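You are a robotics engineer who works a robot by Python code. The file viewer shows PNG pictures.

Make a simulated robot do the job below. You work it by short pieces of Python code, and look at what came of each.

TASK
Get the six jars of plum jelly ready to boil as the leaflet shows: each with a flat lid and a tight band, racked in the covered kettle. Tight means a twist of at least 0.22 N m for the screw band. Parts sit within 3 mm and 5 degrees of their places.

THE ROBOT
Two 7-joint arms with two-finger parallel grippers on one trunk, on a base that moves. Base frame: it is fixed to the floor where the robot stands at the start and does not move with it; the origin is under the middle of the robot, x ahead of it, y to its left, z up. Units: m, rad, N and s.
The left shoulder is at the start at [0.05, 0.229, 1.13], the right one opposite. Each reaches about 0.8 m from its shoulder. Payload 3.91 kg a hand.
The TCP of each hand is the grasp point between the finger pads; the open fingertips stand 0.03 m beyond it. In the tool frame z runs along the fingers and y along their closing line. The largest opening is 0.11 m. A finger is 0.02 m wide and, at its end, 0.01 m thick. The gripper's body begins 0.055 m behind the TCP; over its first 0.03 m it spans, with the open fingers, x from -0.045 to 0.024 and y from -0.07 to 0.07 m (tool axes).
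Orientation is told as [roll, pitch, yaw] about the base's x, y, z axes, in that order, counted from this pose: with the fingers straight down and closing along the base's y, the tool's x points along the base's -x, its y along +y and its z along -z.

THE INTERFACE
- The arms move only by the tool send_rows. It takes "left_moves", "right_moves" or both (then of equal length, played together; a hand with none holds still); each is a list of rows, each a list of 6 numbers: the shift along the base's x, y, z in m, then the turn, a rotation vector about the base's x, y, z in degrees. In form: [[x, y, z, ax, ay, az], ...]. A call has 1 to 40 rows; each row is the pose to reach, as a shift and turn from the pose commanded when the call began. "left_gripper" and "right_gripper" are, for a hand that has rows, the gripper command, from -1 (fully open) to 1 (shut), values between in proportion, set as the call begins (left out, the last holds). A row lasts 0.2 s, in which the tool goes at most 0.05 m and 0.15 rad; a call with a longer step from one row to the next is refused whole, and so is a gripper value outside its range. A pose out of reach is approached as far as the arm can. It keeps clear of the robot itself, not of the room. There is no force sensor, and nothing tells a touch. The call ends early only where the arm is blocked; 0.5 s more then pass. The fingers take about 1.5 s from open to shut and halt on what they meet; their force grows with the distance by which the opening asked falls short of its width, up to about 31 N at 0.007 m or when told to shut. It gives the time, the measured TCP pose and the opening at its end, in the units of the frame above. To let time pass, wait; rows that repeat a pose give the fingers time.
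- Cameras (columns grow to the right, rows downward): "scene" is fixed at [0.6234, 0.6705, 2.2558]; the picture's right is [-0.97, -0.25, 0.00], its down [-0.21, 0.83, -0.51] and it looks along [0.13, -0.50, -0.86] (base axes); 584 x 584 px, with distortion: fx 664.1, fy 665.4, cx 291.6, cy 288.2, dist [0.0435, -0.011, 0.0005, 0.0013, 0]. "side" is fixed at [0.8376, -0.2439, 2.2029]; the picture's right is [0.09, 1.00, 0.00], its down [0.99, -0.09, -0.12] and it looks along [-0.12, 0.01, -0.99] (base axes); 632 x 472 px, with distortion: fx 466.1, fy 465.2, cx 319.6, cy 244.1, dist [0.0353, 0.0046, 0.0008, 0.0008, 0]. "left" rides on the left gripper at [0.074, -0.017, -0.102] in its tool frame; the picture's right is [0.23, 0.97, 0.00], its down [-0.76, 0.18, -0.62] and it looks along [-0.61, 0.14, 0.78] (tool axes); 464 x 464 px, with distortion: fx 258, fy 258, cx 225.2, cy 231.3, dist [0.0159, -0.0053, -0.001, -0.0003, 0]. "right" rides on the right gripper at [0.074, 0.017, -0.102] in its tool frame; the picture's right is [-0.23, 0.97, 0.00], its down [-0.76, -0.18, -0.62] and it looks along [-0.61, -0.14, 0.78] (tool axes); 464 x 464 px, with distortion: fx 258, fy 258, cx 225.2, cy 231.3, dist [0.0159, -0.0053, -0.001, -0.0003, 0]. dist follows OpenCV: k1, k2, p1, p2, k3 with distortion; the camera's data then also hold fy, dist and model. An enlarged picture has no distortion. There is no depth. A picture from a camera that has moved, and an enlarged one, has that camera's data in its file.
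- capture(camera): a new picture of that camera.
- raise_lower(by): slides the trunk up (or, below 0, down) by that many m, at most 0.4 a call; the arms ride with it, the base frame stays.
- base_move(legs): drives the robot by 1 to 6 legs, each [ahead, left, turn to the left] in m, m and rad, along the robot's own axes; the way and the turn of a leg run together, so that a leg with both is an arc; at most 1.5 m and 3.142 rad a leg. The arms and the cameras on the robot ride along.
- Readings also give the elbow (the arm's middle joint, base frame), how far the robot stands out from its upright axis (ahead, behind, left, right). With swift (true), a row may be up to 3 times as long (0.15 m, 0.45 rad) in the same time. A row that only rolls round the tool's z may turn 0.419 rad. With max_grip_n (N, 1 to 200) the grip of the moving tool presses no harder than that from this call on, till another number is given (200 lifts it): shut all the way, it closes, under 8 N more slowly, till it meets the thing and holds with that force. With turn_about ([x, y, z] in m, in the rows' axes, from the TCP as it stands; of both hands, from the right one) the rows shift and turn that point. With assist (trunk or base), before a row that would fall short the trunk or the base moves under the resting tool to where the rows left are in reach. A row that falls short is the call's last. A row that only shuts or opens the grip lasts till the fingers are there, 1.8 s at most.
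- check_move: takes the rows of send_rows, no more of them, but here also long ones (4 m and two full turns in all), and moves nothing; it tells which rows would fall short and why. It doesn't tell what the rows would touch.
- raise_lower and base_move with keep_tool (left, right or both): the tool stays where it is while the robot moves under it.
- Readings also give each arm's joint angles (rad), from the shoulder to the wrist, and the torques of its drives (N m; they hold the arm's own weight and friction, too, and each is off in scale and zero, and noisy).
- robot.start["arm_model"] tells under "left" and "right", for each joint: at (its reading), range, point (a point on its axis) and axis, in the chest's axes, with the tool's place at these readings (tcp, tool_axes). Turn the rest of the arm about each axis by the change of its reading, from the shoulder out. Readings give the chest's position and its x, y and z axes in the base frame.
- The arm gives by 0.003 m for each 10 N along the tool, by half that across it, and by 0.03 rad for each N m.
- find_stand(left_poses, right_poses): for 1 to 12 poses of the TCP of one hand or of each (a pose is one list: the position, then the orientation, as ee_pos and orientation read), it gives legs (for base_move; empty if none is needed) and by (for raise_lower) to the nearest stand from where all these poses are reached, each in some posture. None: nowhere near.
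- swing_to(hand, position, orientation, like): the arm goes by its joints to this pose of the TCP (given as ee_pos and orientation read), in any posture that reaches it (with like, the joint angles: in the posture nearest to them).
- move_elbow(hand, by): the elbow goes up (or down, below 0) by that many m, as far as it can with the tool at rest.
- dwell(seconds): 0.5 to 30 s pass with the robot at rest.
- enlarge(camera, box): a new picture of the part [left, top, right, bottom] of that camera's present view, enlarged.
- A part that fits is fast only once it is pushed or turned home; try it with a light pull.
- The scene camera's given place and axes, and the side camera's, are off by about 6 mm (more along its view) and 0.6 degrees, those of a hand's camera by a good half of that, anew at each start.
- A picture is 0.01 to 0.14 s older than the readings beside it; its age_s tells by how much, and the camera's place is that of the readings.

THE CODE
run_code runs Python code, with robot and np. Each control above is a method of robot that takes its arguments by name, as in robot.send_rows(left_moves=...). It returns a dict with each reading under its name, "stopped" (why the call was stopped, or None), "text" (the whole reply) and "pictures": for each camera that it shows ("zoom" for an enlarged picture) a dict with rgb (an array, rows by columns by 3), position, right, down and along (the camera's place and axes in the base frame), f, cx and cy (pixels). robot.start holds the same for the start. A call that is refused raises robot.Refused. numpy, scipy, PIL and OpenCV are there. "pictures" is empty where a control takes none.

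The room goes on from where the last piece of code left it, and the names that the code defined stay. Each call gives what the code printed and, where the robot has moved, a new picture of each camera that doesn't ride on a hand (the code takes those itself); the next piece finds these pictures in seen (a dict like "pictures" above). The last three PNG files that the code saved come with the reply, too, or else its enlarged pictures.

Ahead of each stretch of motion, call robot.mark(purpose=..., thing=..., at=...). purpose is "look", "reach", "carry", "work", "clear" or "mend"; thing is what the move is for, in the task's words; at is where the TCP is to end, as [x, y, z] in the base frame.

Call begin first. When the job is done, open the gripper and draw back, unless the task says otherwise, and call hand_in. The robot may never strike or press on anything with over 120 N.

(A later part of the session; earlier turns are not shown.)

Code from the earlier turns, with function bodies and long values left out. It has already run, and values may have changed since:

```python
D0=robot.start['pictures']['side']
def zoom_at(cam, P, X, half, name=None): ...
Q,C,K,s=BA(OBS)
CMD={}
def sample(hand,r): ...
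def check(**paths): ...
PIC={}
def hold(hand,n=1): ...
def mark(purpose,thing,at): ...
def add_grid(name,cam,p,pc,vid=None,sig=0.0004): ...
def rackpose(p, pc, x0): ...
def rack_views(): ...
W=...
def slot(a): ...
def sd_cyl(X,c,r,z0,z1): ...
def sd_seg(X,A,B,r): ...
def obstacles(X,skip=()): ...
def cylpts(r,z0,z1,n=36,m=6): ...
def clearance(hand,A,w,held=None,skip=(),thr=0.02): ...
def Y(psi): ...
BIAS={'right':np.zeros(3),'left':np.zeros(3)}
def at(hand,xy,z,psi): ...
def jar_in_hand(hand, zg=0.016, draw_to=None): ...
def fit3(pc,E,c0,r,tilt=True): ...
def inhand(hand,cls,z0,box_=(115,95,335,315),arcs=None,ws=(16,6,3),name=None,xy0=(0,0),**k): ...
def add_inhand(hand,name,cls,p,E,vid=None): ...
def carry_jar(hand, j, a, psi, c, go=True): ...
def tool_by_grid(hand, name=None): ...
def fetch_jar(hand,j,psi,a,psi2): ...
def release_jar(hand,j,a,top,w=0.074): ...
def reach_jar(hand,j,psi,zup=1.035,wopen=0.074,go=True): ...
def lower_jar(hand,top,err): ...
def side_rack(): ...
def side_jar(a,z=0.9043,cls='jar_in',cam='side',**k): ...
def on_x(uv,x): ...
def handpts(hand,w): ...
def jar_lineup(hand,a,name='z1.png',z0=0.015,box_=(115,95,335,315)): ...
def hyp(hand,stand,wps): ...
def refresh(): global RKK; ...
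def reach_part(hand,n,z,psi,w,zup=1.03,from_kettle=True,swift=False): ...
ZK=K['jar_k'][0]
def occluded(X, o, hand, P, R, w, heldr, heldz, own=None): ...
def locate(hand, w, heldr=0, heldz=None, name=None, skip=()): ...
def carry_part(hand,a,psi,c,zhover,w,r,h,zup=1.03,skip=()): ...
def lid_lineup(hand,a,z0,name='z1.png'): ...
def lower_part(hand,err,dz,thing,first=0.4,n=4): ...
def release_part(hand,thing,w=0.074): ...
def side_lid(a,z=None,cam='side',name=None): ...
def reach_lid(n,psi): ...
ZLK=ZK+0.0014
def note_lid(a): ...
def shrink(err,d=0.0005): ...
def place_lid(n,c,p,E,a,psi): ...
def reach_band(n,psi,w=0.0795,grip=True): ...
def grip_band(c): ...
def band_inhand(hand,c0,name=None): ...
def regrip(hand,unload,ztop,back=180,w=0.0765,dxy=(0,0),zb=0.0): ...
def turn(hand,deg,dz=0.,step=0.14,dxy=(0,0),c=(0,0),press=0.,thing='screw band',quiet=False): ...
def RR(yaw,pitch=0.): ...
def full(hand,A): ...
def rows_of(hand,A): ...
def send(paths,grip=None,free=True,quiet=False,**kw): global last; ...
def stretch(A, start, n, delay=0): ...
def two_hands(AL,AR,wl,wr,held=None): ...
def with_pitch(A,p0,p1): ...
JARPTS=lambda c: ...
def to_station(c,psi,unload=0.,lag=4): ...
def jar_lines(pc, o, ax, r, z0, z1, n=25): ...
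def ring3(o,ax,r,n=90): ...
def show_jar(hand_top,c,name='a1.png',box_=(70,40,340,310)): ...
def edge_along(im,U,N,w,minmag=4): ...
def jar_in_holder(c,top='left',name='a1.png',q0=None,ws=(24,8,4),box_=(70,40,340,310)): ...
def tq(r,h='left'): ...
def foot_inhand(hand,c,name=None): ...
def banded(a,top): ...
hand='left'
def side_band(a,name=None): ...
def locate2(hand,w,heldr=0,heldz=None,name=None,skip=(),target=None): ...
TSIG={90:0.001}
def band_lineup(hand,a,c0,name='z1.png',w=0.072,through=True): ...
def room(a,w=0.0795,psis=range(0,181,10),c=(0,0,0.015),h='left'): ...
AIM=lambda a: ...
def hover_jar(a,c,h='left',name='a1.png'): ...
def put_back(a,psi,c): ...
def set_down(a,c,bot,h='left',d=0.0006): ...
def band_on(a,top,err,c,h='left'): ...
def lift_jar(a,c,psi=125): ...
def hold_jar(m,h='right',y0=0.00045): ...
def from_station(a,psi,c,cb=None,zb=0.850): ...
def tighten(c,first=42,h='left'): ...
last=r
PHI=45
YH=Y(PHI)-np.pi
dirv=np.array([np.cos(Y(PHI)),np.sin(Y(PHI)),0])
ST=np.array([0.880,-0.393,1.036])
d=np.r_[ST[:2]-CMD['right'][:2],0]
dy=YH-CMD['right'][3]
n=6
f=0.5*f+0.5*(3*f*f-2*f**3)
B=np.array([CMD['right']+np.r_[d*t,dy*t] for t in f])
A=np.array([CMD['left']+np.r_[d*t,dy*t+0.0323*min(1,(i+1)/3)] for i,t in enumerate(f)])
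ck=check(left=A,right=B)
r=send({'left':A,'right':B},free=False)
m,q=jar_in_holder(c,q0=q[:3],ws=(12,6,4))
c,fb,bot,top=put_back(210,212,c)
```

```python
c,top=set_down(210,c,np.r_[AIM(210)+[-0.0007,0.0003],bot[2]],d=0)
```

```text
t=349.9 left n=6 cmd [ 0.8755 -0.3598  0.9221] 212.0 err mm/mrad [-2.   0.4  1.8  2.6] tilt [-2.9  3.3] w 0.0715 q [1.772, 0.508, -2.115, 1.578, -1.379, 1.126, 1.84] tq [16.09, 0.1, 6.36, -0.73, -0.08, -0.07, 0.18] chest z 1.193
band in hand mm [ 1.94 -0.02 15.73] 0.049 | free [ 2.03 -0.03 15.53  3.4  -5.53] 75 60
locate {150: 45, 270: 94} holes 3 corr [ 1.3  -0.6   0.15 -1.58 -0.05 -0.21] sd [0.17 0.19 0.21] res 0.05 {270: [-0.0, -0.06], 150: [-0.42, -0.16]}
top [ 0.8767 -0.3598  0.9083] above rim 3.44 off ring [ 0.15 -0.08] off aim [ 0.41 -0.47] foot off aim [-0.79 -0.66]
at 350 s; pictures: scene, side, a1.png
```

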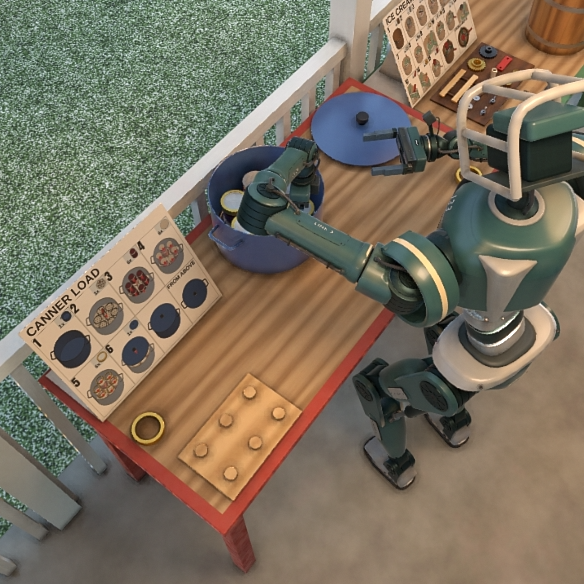

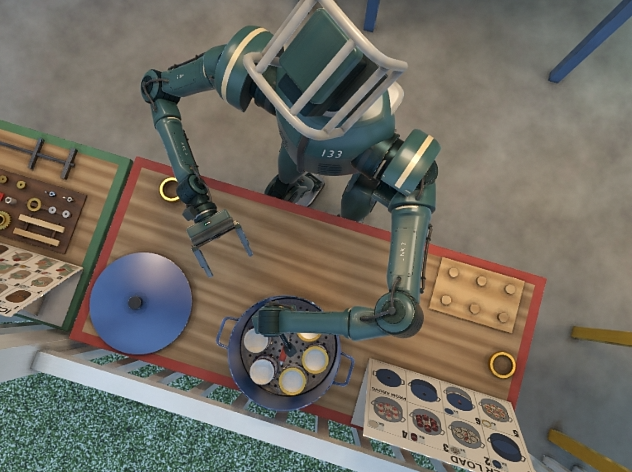

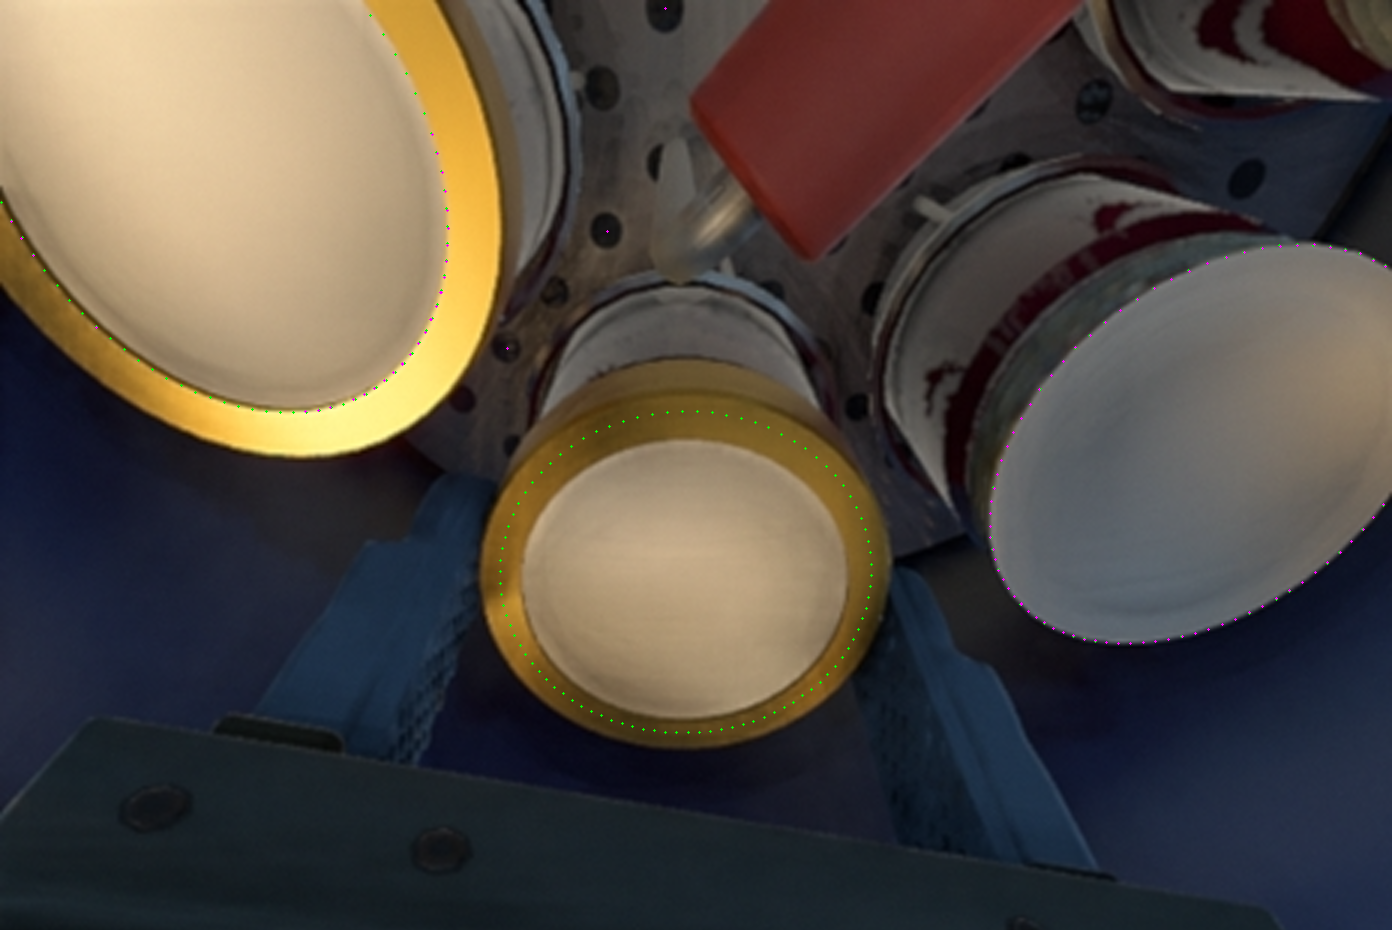

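```python
banded(210,top); TSIG[210]=0.0007
release_part(hand,'jar of plum jelly',0.0795); print(last['left_width'])
c,p,E=reach_band('band0',245,grip=False)
side_rack(); side_band(90); side_band(30); side_band(150); cc=side_band(210); side_lid(330); side_lid(270); zoom_at('side',D0,np.r_[C['kettle'],0.9],0.16,'a1.png')
```

```text
0.0796
23 {('hand', 'kettle'): (0.0194, 0.922), ('hand', 'jar3'): (0.0084, 0.922), ('hand', 'jar2b'): (0.0073, 0.922), ('hand', 'jar5'): (0.0034, 0.922), ('hand', 'band0'): (0.0034, 0.838), ('hand', 'table'): (0.002, 0.831)} every row is in reach
t=355.5 left n=23 cmd [1.0733 0.2602 0.8306] 245.0 err mm/mrad [-1.6 -0.5  0.1 -1.6] tilt [-7.4 -1.8] w 0.0796 q [1.436, 1.436, -2.361, 0.731, -0.794, 0.993, 0.49] tq [5.93, 3.01, 2.67, -3.13, -0.09, -0.01, 0.14] chest z 1.1946
band_in in hand: level fit mm [ 0.46  1.24 16.37] 0.05 | free fit [ 0.56  1.25 16.17  2.86 -6.6 ] 0.016 116
rack moved mm/mrad [ 0.08 -0.18 -2.65] 24
band on 90 [ 0.9962 -0.273   0.9078] 120 [1.     0.0001] off ring mm [-0.16 -2.03] off stored [ 0.18 -0.08]
band on 30 [ 1.0459 -0.3395  0.9078] 120 [1.     0.0001] off ring mm [-1.74  0.66] off stored [0.09 0.04]
band on 150 [ 0.9109 -0.2803  0.9078] 120 [1. 0.] off ring mm [0.06 0.4 ] off stored [ 0.06 -0.02]
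band on 210 [ 0.8763 -0.3599  0.9078] 120 [1. 0.] off ring mm [-0.22 -0.23] off stored [0.84 0.04]
lid on 330 side [ 1.0137 -0.4186  0.9068] 118 [1.     0.0001] off its jar mm [0.15 0.26]
lid on 270 side [ 0.9289 -0.428   0.9068] 120 [1.     0.0001] off its jar mm [-0.18  0.16]
at 356 s; pictures: scene, side, z1.png, a1.png
```

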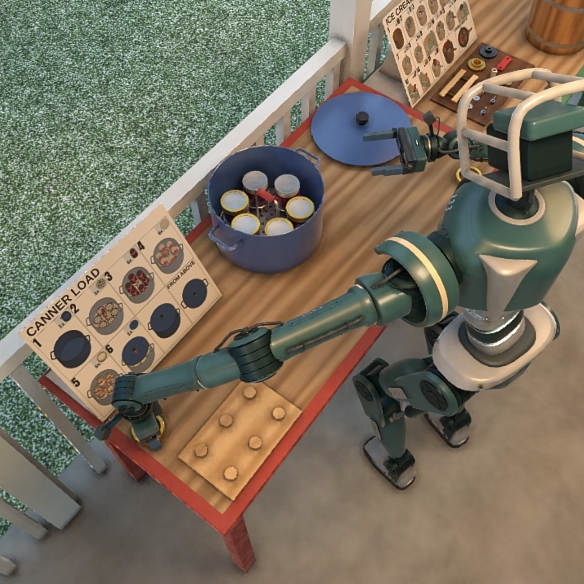

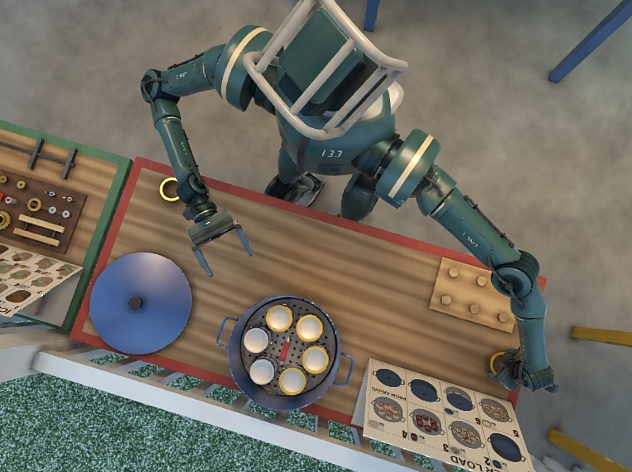

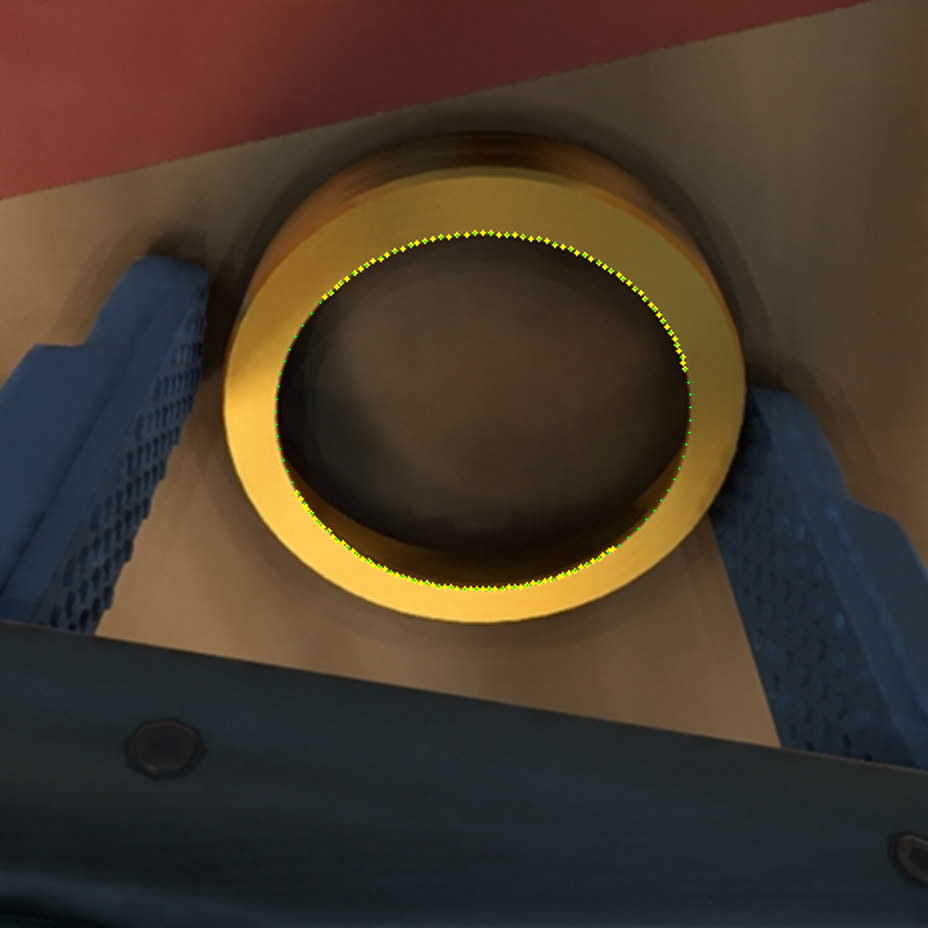

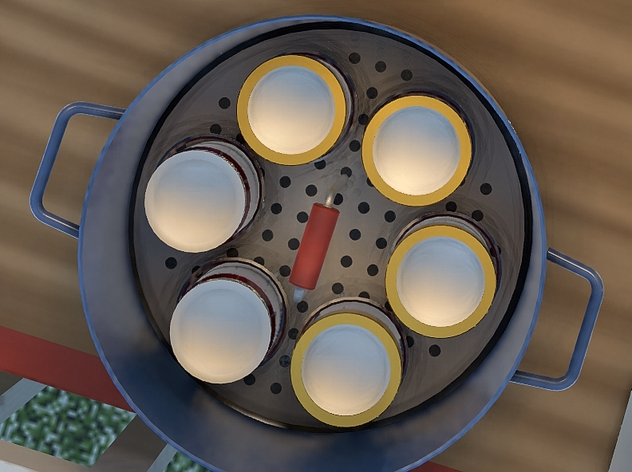

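```python
banded(210,cc); TSIG[210]=0.0005
c=grip_band(c); W['bands'].pop('band0')
A,e=carry_part(hand,270,283,c,ZLK+0.0205,0.072,0.0362,0.016); A=np.vstack([A,A[-1:]]); th=two_hands(A,hold('right'),0.072,0.10); print(th); assert th[0]>0.03
th=two_hands(np.array([e+[0,0,-0.02,-t] for t in np.linspace(0,5.7,30)]),hold('right'),0.072,0.10); print(th); assert th[0]>0.03
mark('carry','screw band',e); send({hand:A})
top,err,c=band_lineup(hand,270,c)
```

```text
width 0.0716
band_in in hand: level fit mm [ 1.47  0.05 16.15] 0.016 | free fit [ 1.44  0.05 16.2  -0.81  0.87] 0.017 116
23 {('hand', 'table'): (0.002, 0.831), ('hand', 'jar3'): (0.0067, 0.943), ('hand', 'jar4'): (0.0081, 0.943), ('hand', 'jar5'): (0.0169, 0.943), ('held', 'table'): (-0.0002, 0.831), ('held', 'kettle'): (0.0197, 0.943), ('held', 'jar3'): (0.0044, 0.943), ('held', 'jar4'): (0.0167, 0.943), ('held', 'jar5'): (0.0152, 0.943)} every row is in reach
[0.1315 0.127 ]
[0.0792 0.127 ]
t=361.5 left n=24 cmd [ 0.9291 -0.4296  0.9429] 283.0 err mm/mrad [-0.4 -1.1  0.7 -1.6] tilt [-2.6 -3.2] w 0.0716 q [1.571, 0.342, -1.787, 1.096, -1.473, 1.377, 2.841] tq [18.38, 1.32, 5.3, -0.09, 0.0, -0.02, 0.17] chest z 1.1928
band in hand mm [ 1.47  0.02 16.11] 0.03 | free [ 1.47  0.03 16.1   0.1  -0.96] 75 60
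locate {270: 32, 210: 39, 330: 93, 30: 14} holes 12 corr [-0.57  1.63  0.57 -0.16  0.64  0.62] sd [0.14 0.17 0.17] res 0.042 {330: [-0.11, -0.11], 30: [-0.1, 0.04], 270: [0.01, 0.1], 210: [-0.07, -0.44]}
band top [ 0.9284 -0.4277  0.928 ] above rim mm 23.18 off mm [-0.65  0.31] bias [-0.98  0.54  1.23]
at 361 s; pictures: scene, side, z1.png
```

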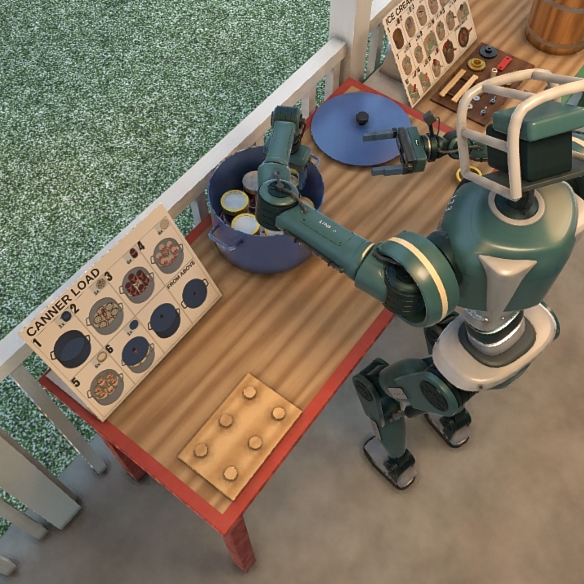

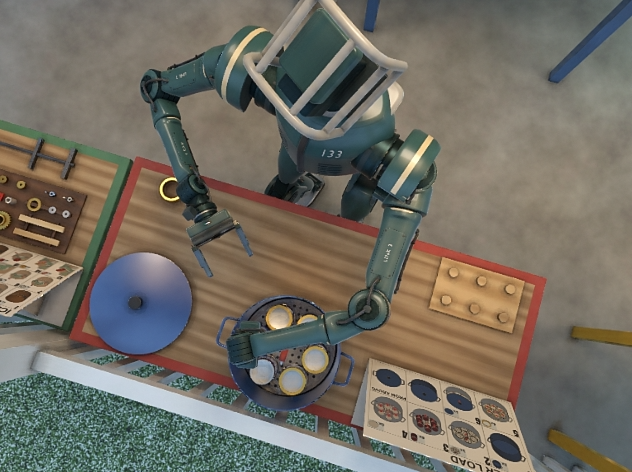

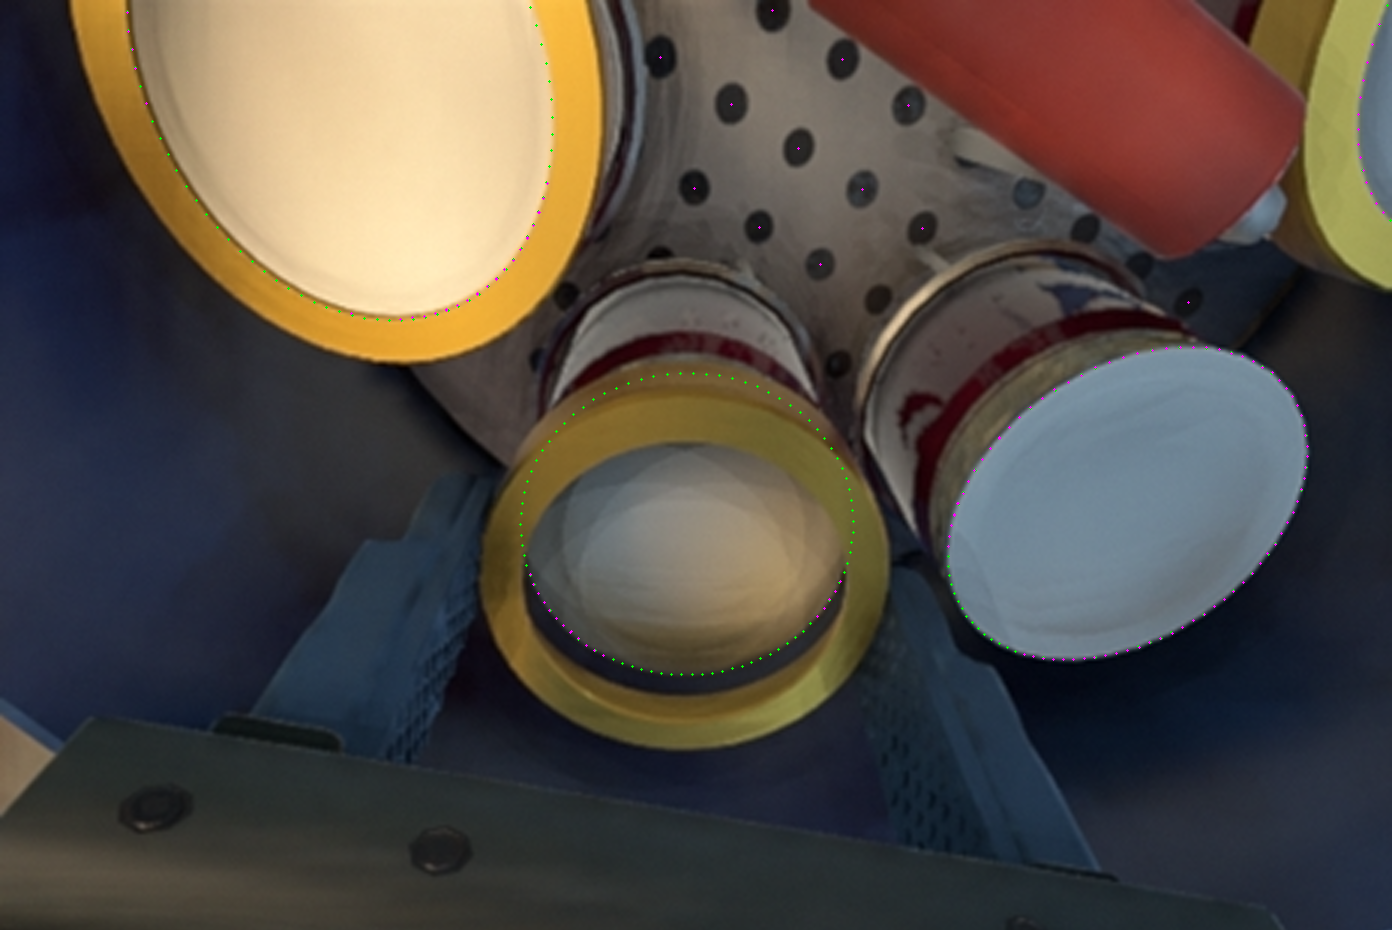

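```python
top,err,c=band_on(270,top,err,c)
assert 0.0068<top[2]-ZK<0.0092 and np.linalg.norm(err)<0.0016
r=turn(hand,322,dz=-0.0043,c=c,press=0.003,step=0.147,dxy=-0.5*err); print(tq(r))
top,err,c=band_lineup(hand,270,c,through=False)
```

```text
t=362.5 left n=4 cmd [ 0.9293 -0.4297  0.9267] 283.0 err mm/mrad [-1.  -0.4  1.3 -1.5] tilt [-0.6 -2.1] w 0.0716 q [1.546, 0.335, -1.794, 1.08, -1.482, 1.354, 2.836] tq [16.29, 0.93, 5.08, -0.02, -0.04, -0.14, 0.15] chest z 1.1928
band in hand mm [ 1.37  0.04 16.29] 0.031 | free [ 1.43  0.03 16.14  2.69 -0.71] 75 60
locate {210: 34, 330: 88} holes 13 corr [-0.47  1.26  1.1  -0.52  0.73  0.85] sd [0.15 0.16 0.2 ] res 0.043 {330: [-0.17, -0.1], 210: [0.03, -0.25]}
band top [ 0.9281 -0.4276  0.9128] above rim mm 7.99 off mm [-0.95  0.52] bias [-1.48  0.82  2.41]
t=370.9 left n=40 cmd [ 0.9307 -0.4299  0.9194] -39.0 err mm/mrad [-1.1 -0.3  4.1  4.4] tilt [-1.7  0.8] w 0.0716 q [1.492, 0.337, -1.719, 1.063, -1.55, 1.381, -2.787] tq [13.23, 0.76, 3.9, -0.38, -0.32, -0.16, 0.02] chest z 1.1967
(0.09799999999999999, np.float64(0.004326532281175547))
band in hand mm [ 1.44  0.07 16.22] 0.05 | free [ 1.48  0.01 16.11  2.54  6.18] 75 60
locate {210: 55, 330: 18} holes 11 corr [-0.53  1.06  0.72 -0.07 -0.41  0.71] sd [0.28 0.18 0.4 ] res 0.046 {330: [-0.15, 0.03], 210: [0.69, -0.26]}
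band top [ 0.9284 -0.4278  0.908 ] above rim mm 3.14 off mm [-0.72  0.28] bias [-1.67  0.78  4.78]
at 371 s; pictures: scene, side, z1.png
```

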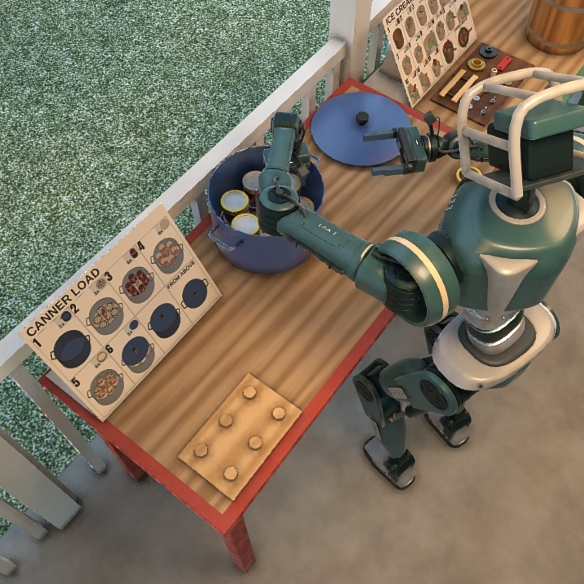

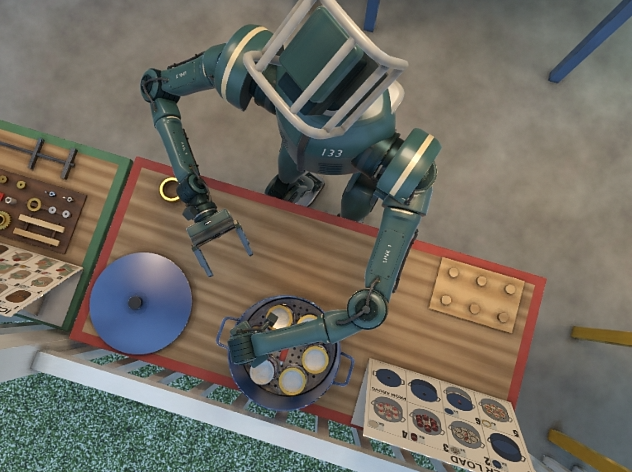

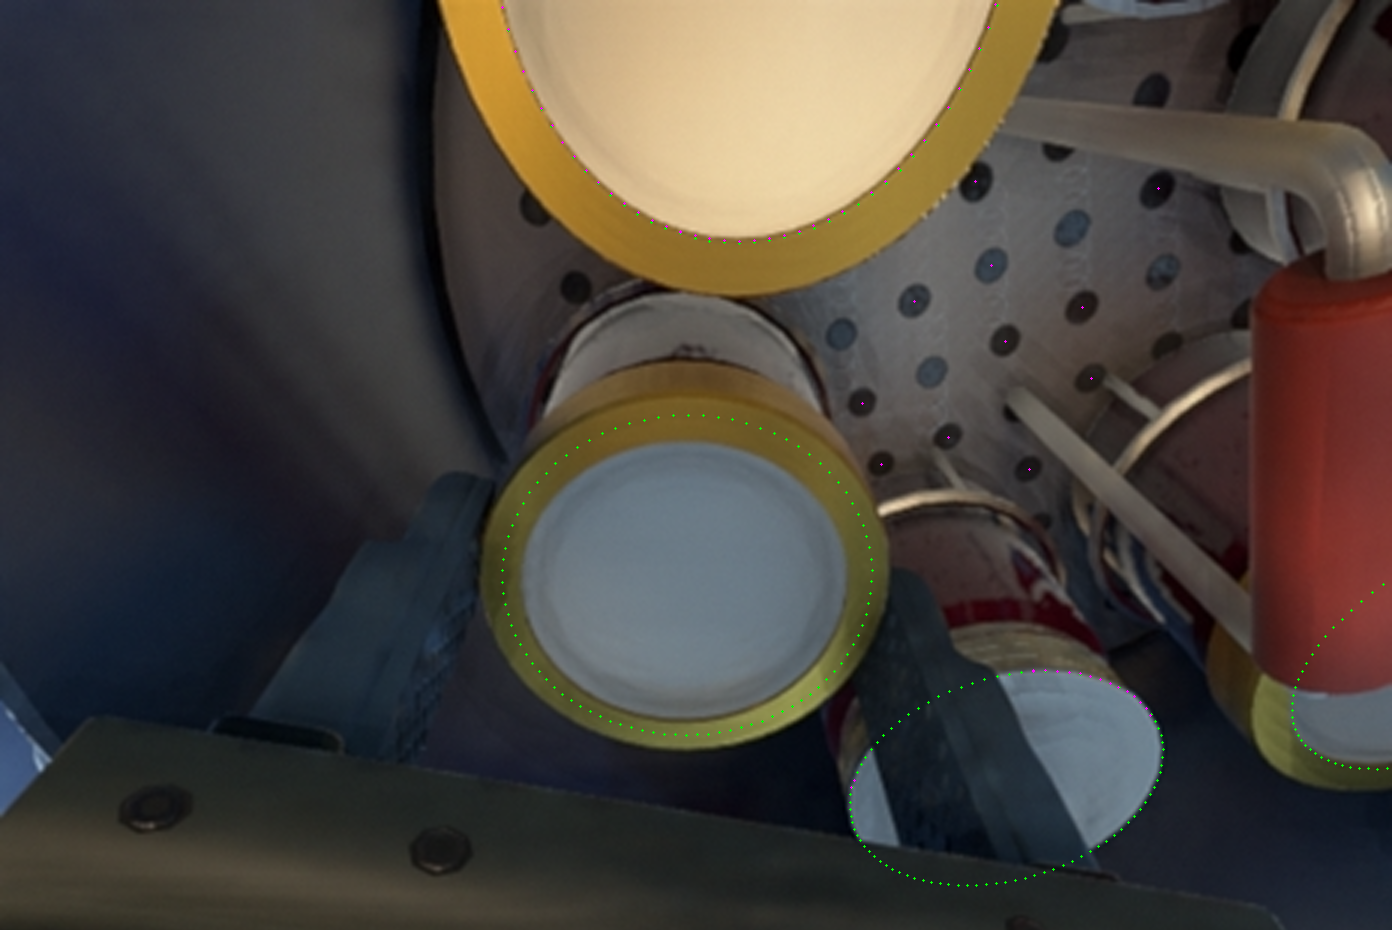

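```python
BIAS['right']=np.array([0.0007,-0.0004,0])
c,m,q=lift_jar(270,c,psi=135); print({k:float(v) for k,v in room(270,w=0.0775,c=c+[0.0015,0,0],psis=range(70,290,10)).items()})
```

```text
25 [0.0201 0.0259 0.0154] {('hand', 'kettle'): (0.0064, 0.919), ('hand', 'jar4'): (0.0047, 0.919), ('held', 'table'): (0.0021, 0.919), ('held', 'jar4'): (0.0141, 0.919), ('held', 'jar5'): (0.0148, 0.928)}
t=377.0 left n=30 cmd [ 0.8795 -0.3916  1.1077] 135.0 err mm/mrad [-1.6 -0.8  0.2 -0.5] tilt [2.3 3.8] w 0.0716 q [1.887, 0.476, -1.728, 1.417, -1.292, 1.607, 0.438] tq [17.32, 0.91, 7.32, -1.88, 0.01, -0.08, 0.06] chest z 1.1976
t=377.0 right n=30 cmd [ 0.8793 -0.3926  1.036 ] -135.0 err mm/mrad [1.  0.5 1.2 1.1] tilt [ 1.  -2.6] w 0.1002 q [0.684, 0.197, -0.922, 1.6, -2.046, 0.311, -0.408] tq [12.22, -3.19, 3.18, 4.34, 0.05, -1.02, -0.01] chest z 1.1976
band in hand mm [ 1.45  0.07 16.22] 0.052 | free [ 1.56 -0.02 15.97  4.93  6.01] 75 60
edges [14, 0, 22, 17, 9] corr mm/mrad [-1.39  0.47  6.68 -0.63 22.07] med 0.41 | top [53.06  1.22  4.35] axis [-999.9   -4.3   16.6]
jar at the holder's pads mm [0.   0.99 5.23]
{70: -0.4, 80: -0.1, 90: 3.6, 100: 3.3, 110: 3.4, 120: 4.6, 130: 4.2, 140: 5.7, 150: 3.2, 160: 1.8, 170: 1.4, 180: 1.4, 190: 0.2, 200: 0.1, 210: 1.0, 220: -0.4, 230: -0.3, 240: 0.8, 250: 0.4, 260: 2.9, 270: 8.2, 280: 6.3}
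at 377 s; pictures: scene, side, a1.png
```

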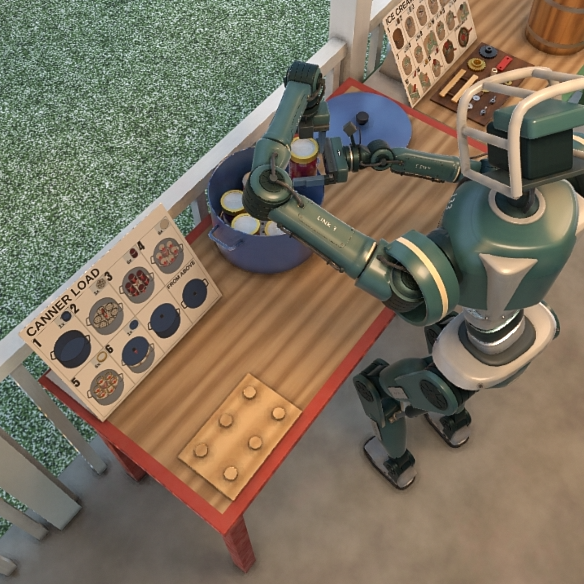

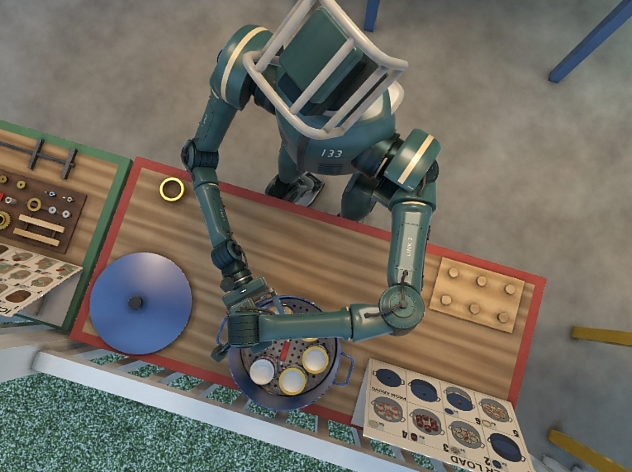

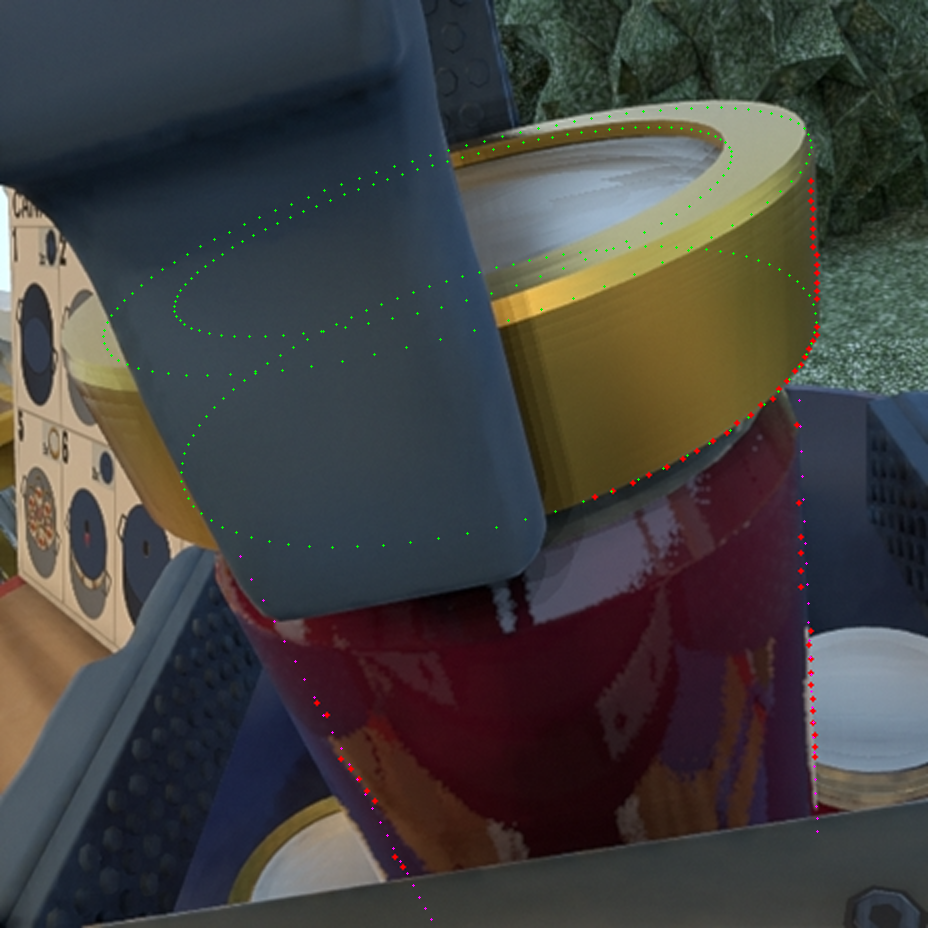

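```python
hold_jar(np.array([0,0.0003,0])); tot=tighten(c,first=44); print(last['right_joint angles'],last['right_joint torques'])
xt,c=band_inhand('left',c); PIC['right']=sample('right',last); m,q=jar_in_holder(c,q0=np.array([0.001,0,0.002]),ws=(12,6,4))
```

```text
holder 0.0664
44 torque 0.448 yaw err mrad 12.4 est 0.4 q7 -0.312 0.0716 0.0664
[0.67, 0.187, -0.906, 1.604, -2.084, 0.323, -0.391] [10.58, -0.67, 3.47, 3.03, 0.17, -0.88, 0.03]
band in hand mm [ 1.46 -0.02 16.27] 0.045 | free [ 1.54 -0.07 16.07  3.62  2.71] 75 60
edges [14, 0, 40, 10, 11] corr mm/mrad [ 0.31  0.03  1.05  4.67 28.14] med 0.33 | top [55.12  0.43 -0.07] axis [-999.6   -0.7   27. ]
jar at the holder's pads mm [0.   0.39 1.42]
at 380 s; pictures: scene, side, a1.png
```

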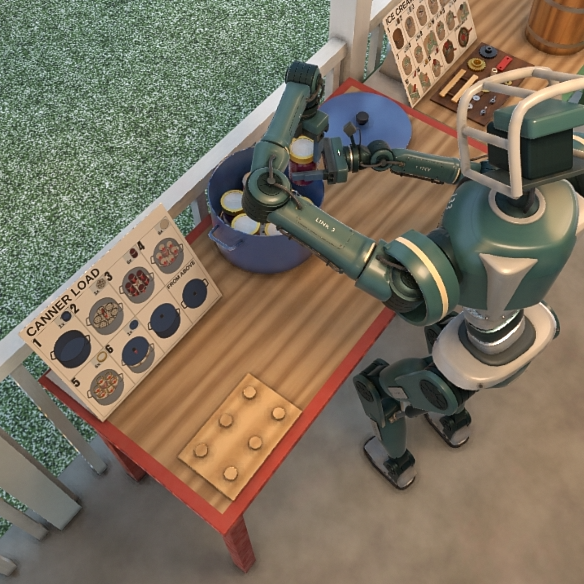

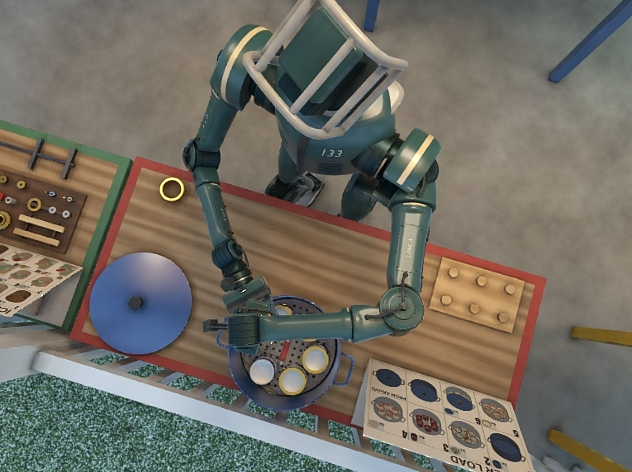

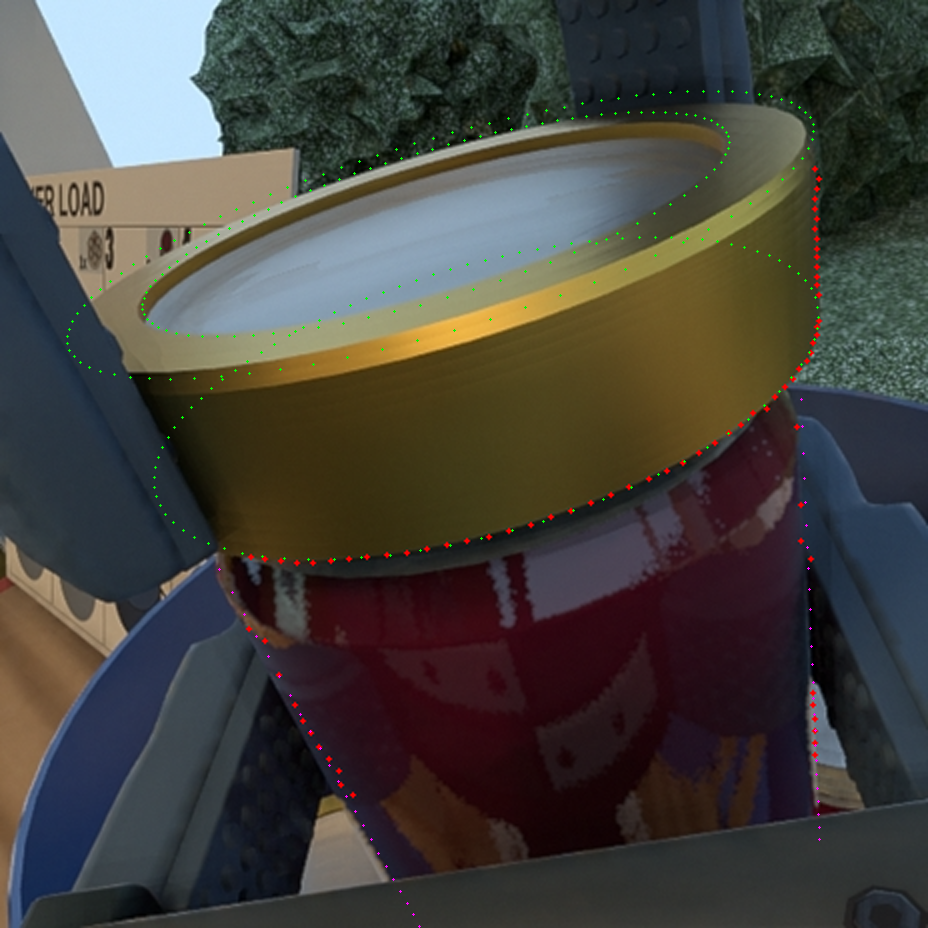

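```python
def seat(c,first=9,h='left',need=0.6):
    tot=0; d=first
    while True:
        r=turn(h,d,dz=-0.0048*d/360,c=c,quiet=True,step=0.147); tot+=d; t_,ye=tq(r,h); est=0.6*t_+0.4*(ye-0.003)/0.028
        print(round(tot),'torque',round(t_,3),'yaw err mrad',round(ye*1000,1),'est',round(est,2),'q7',r[h+'_joint angles'][6],r['left_width'],r['right_width'])
        if t_>need and est>need-0.05: return tot
        d=12 if est<0.2 else 5
        if abs(r[h+'_joint angles'][6])+np.radians(d)>2.8 or tot>120: raise RuntimeError('no room')
seat(c); xt,c=band_inhand('left',c)
```

```text
9 torque 0.748 yaw err mrad 26.5 est 0.78 q7 -0.459 0.0722 0.0664
band in hand mm [ 3.24 -0.07 16.95] 0.066 | free [ 3.44 -0.16 16.45  6.17 -7.88] 75 60
at 381 s; pictures: scene, side, 1109_zoom.png
```

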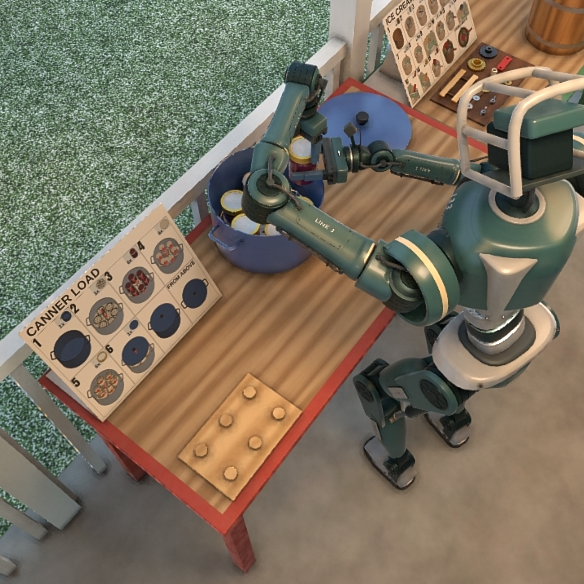

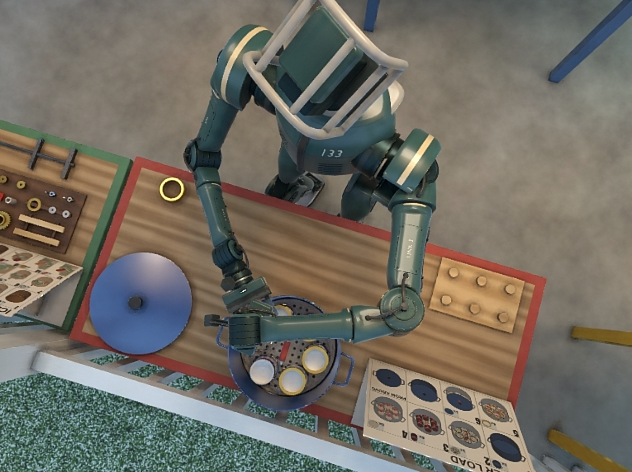

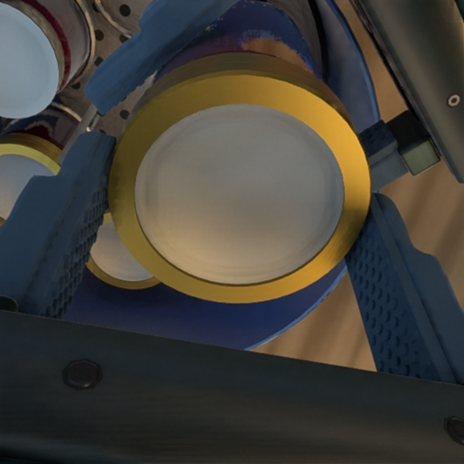

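```python
print({k:float(v) for k,v in room(270,w=0.0775,c=c,psis=range(120,160,5)).items()})
c,fb,bot,top=put_back(270,138,c)
```

```text
{120: 4.7, 125: 4.3, 130: 4.4, 135: 5.3, 140: 5.7, 145: 4.3, 150: 3.2, 155: 2.4}
0.0994 0.0719
band in hand mm [ 3.35  0.1  16.93] 0.056 | free [ 3.52  0.03 16.5   5.34 -6.97] 75 59
delay 1 13 [0.0314 0.0382 0.0144] {('hand', 'kettle'): (0.0114, 0.976), ('held', 'jar5'): (0.0154, 1.029), ('held', 'jar4'): (0.0183, 0.99)}
t=384.4 left n=13 cmd [ 0.9265 -0.4254  0.969 ] 138.0 err mm/mrad [-0.7 -0.4  0.8  4. ] tilt [3.7 6.5] w 0.0719 q [1.635, 0.36, -1.815, 1.134, -1.415, 1.398, 0.325] tq [19.32, 0.26, 7.01, -0.96, -0.02, -0.1, 0.16] chest z 1.1944
t=384.4 right n=13 cmd [ 0.7042 -0.465   1.042 ] -135.0 err mm/mrad [ 1.  -1.4 -0.8 -1.6] tilt [ 1.1 -3.1] w 0.0994 q [0.506, 0.848, -0.88, 2.126, -1.59, 0.166, -0.62] tq [8.47, 3.66, 3.8, 3.55, 0.11, -0.97, -0.01] chest z 1.1944
band in hand mm [ 3.38  0.12 16.82] 0.061 | free [ 3.62  0.02 16.24  9.95 -5.48] 75 56
foot in hand [  3.03  -0.47 116.12] 70 0.064
locate {330: 120, 30: 43, 90: 21, 210: 18} holes 6 corr [-0.26  0.32  0.21 -1.05  0.16  0.2 ] sd [0.19 0.22 0.22] res 0.062 {330: [-0.13, -0.02], 30: [-0.37, 0.3], 90: [0.07, 0.02], 210: [-0.04, -0.13]}
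foot [ 0.9264 -0.4277  0.8519] off aim mm [-1.06  0.75] off ring [-1.33  1.15] top off aim [-0.77 -0.09] bias [-0.97 -0.1   1.04]
at 384 s; pictures: scene, side, a2.png, a1.png
```

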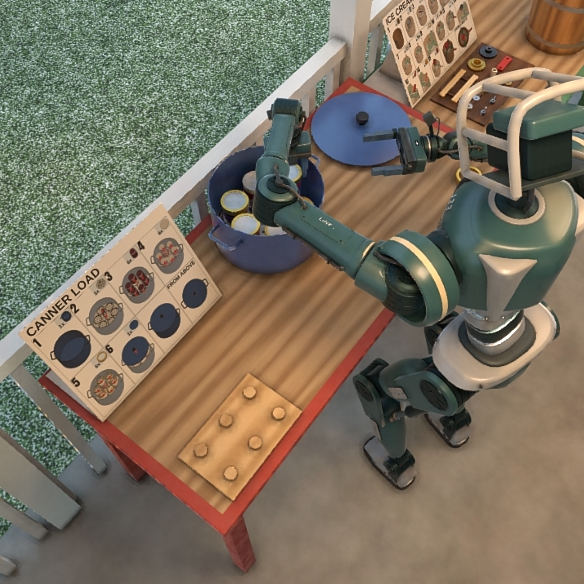

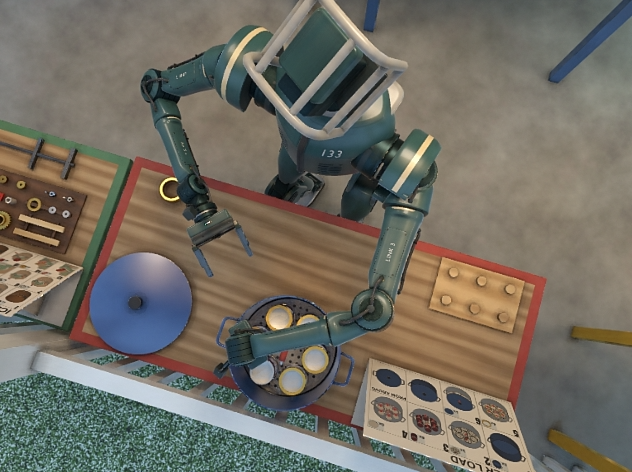

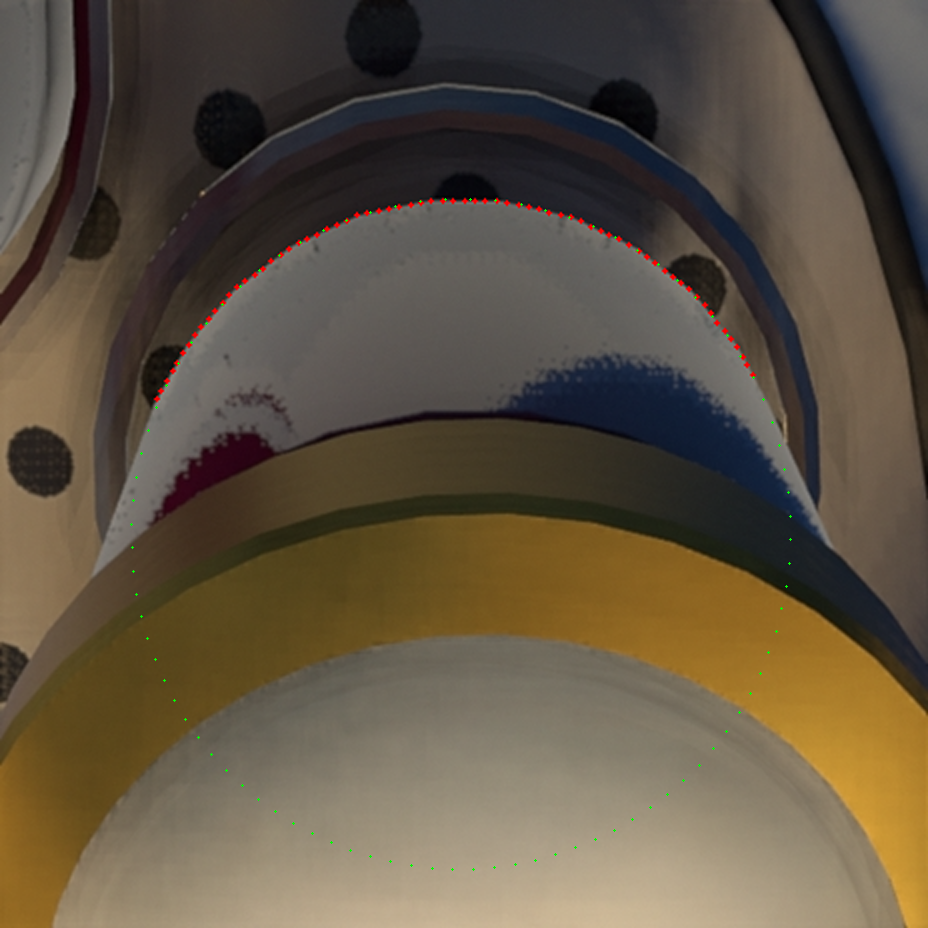

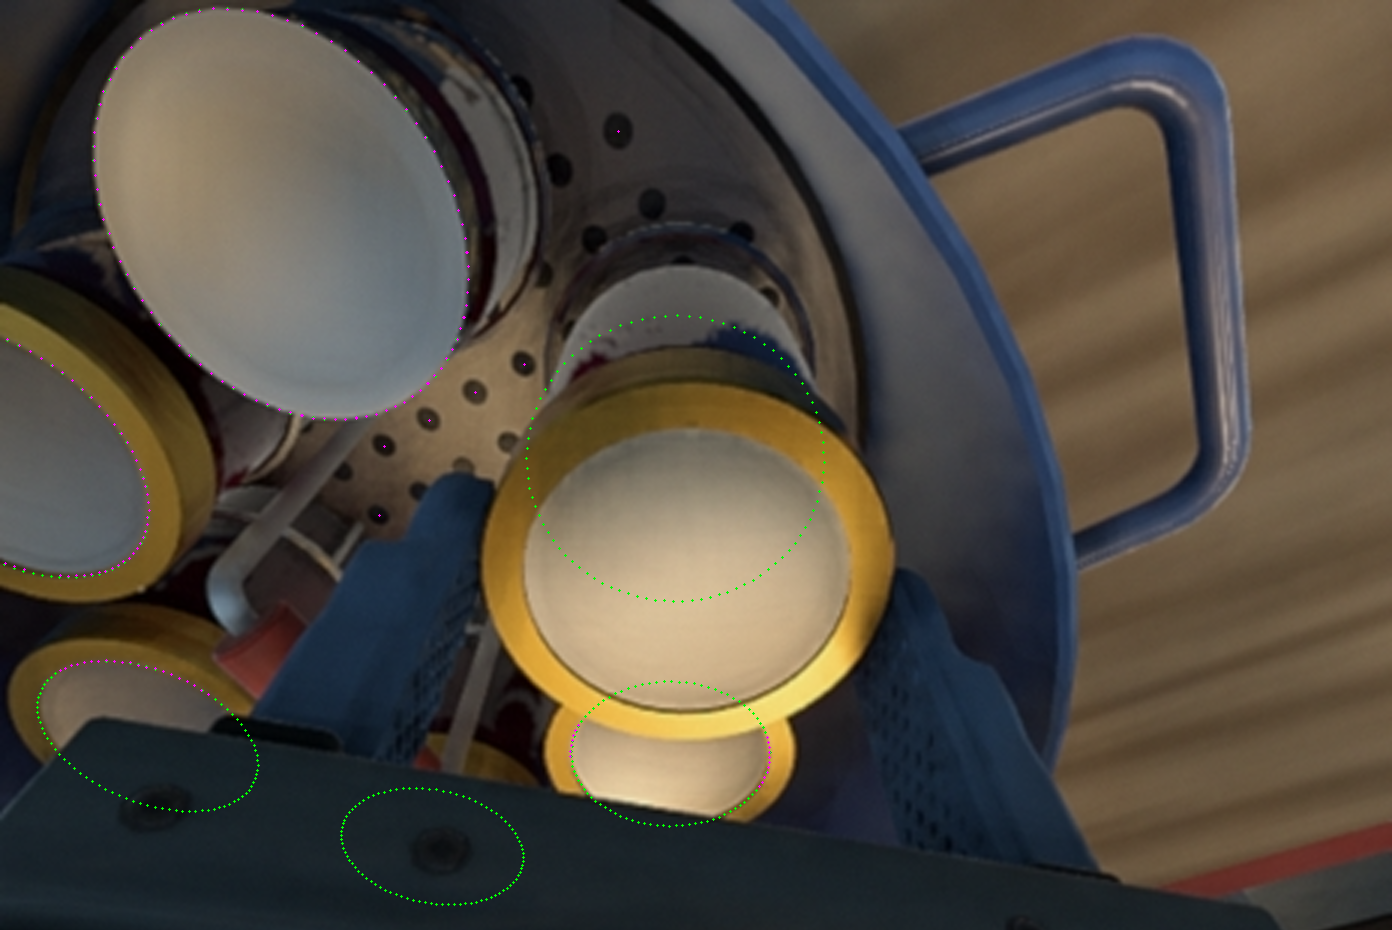

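```python
c,top=set_down(270,c,np.r_[AIM(270)+[-0.0007,0.0005],bot[2]],d=0)
```

```text
t=385.8 left n=6 cmd [ 0.9272 -0.4259  0.9228] 138.0 err mm/mrad [-1.3  1.1  1.1  3.8] tilt [3. 6.] w 0.0719 q [1.557, 0.346, -1.838, 1.103, -1.452, 1.326, 0.314] tq [19.16, 0.87, 6.33, -0.91, 0.11, -0.06, 0.05] chest z 1.1944
band in hand mm [ 3.42  0.08 16.66] 0.058 | free [ 3.55  0.06 16.36  5.33 -5.86] 75 60
locate {330: 81, 30: 9} holes 5 corr [-0.02  0.02  0.81 -0.11  0.63  0.06] sd [0.17 0.22 0.28] res 0.044 {330: [-0.08, -0.03], 30: [-0.23, 0.06]}
top [ 0.9271 -0.4279  0.9081] above rim 3.23 off ring [-0.62  1.01] off aim [-0.35  0.62] foot off aim [-0.7  1.5]
at 386 s; pictures: scene, side, a1.png
```

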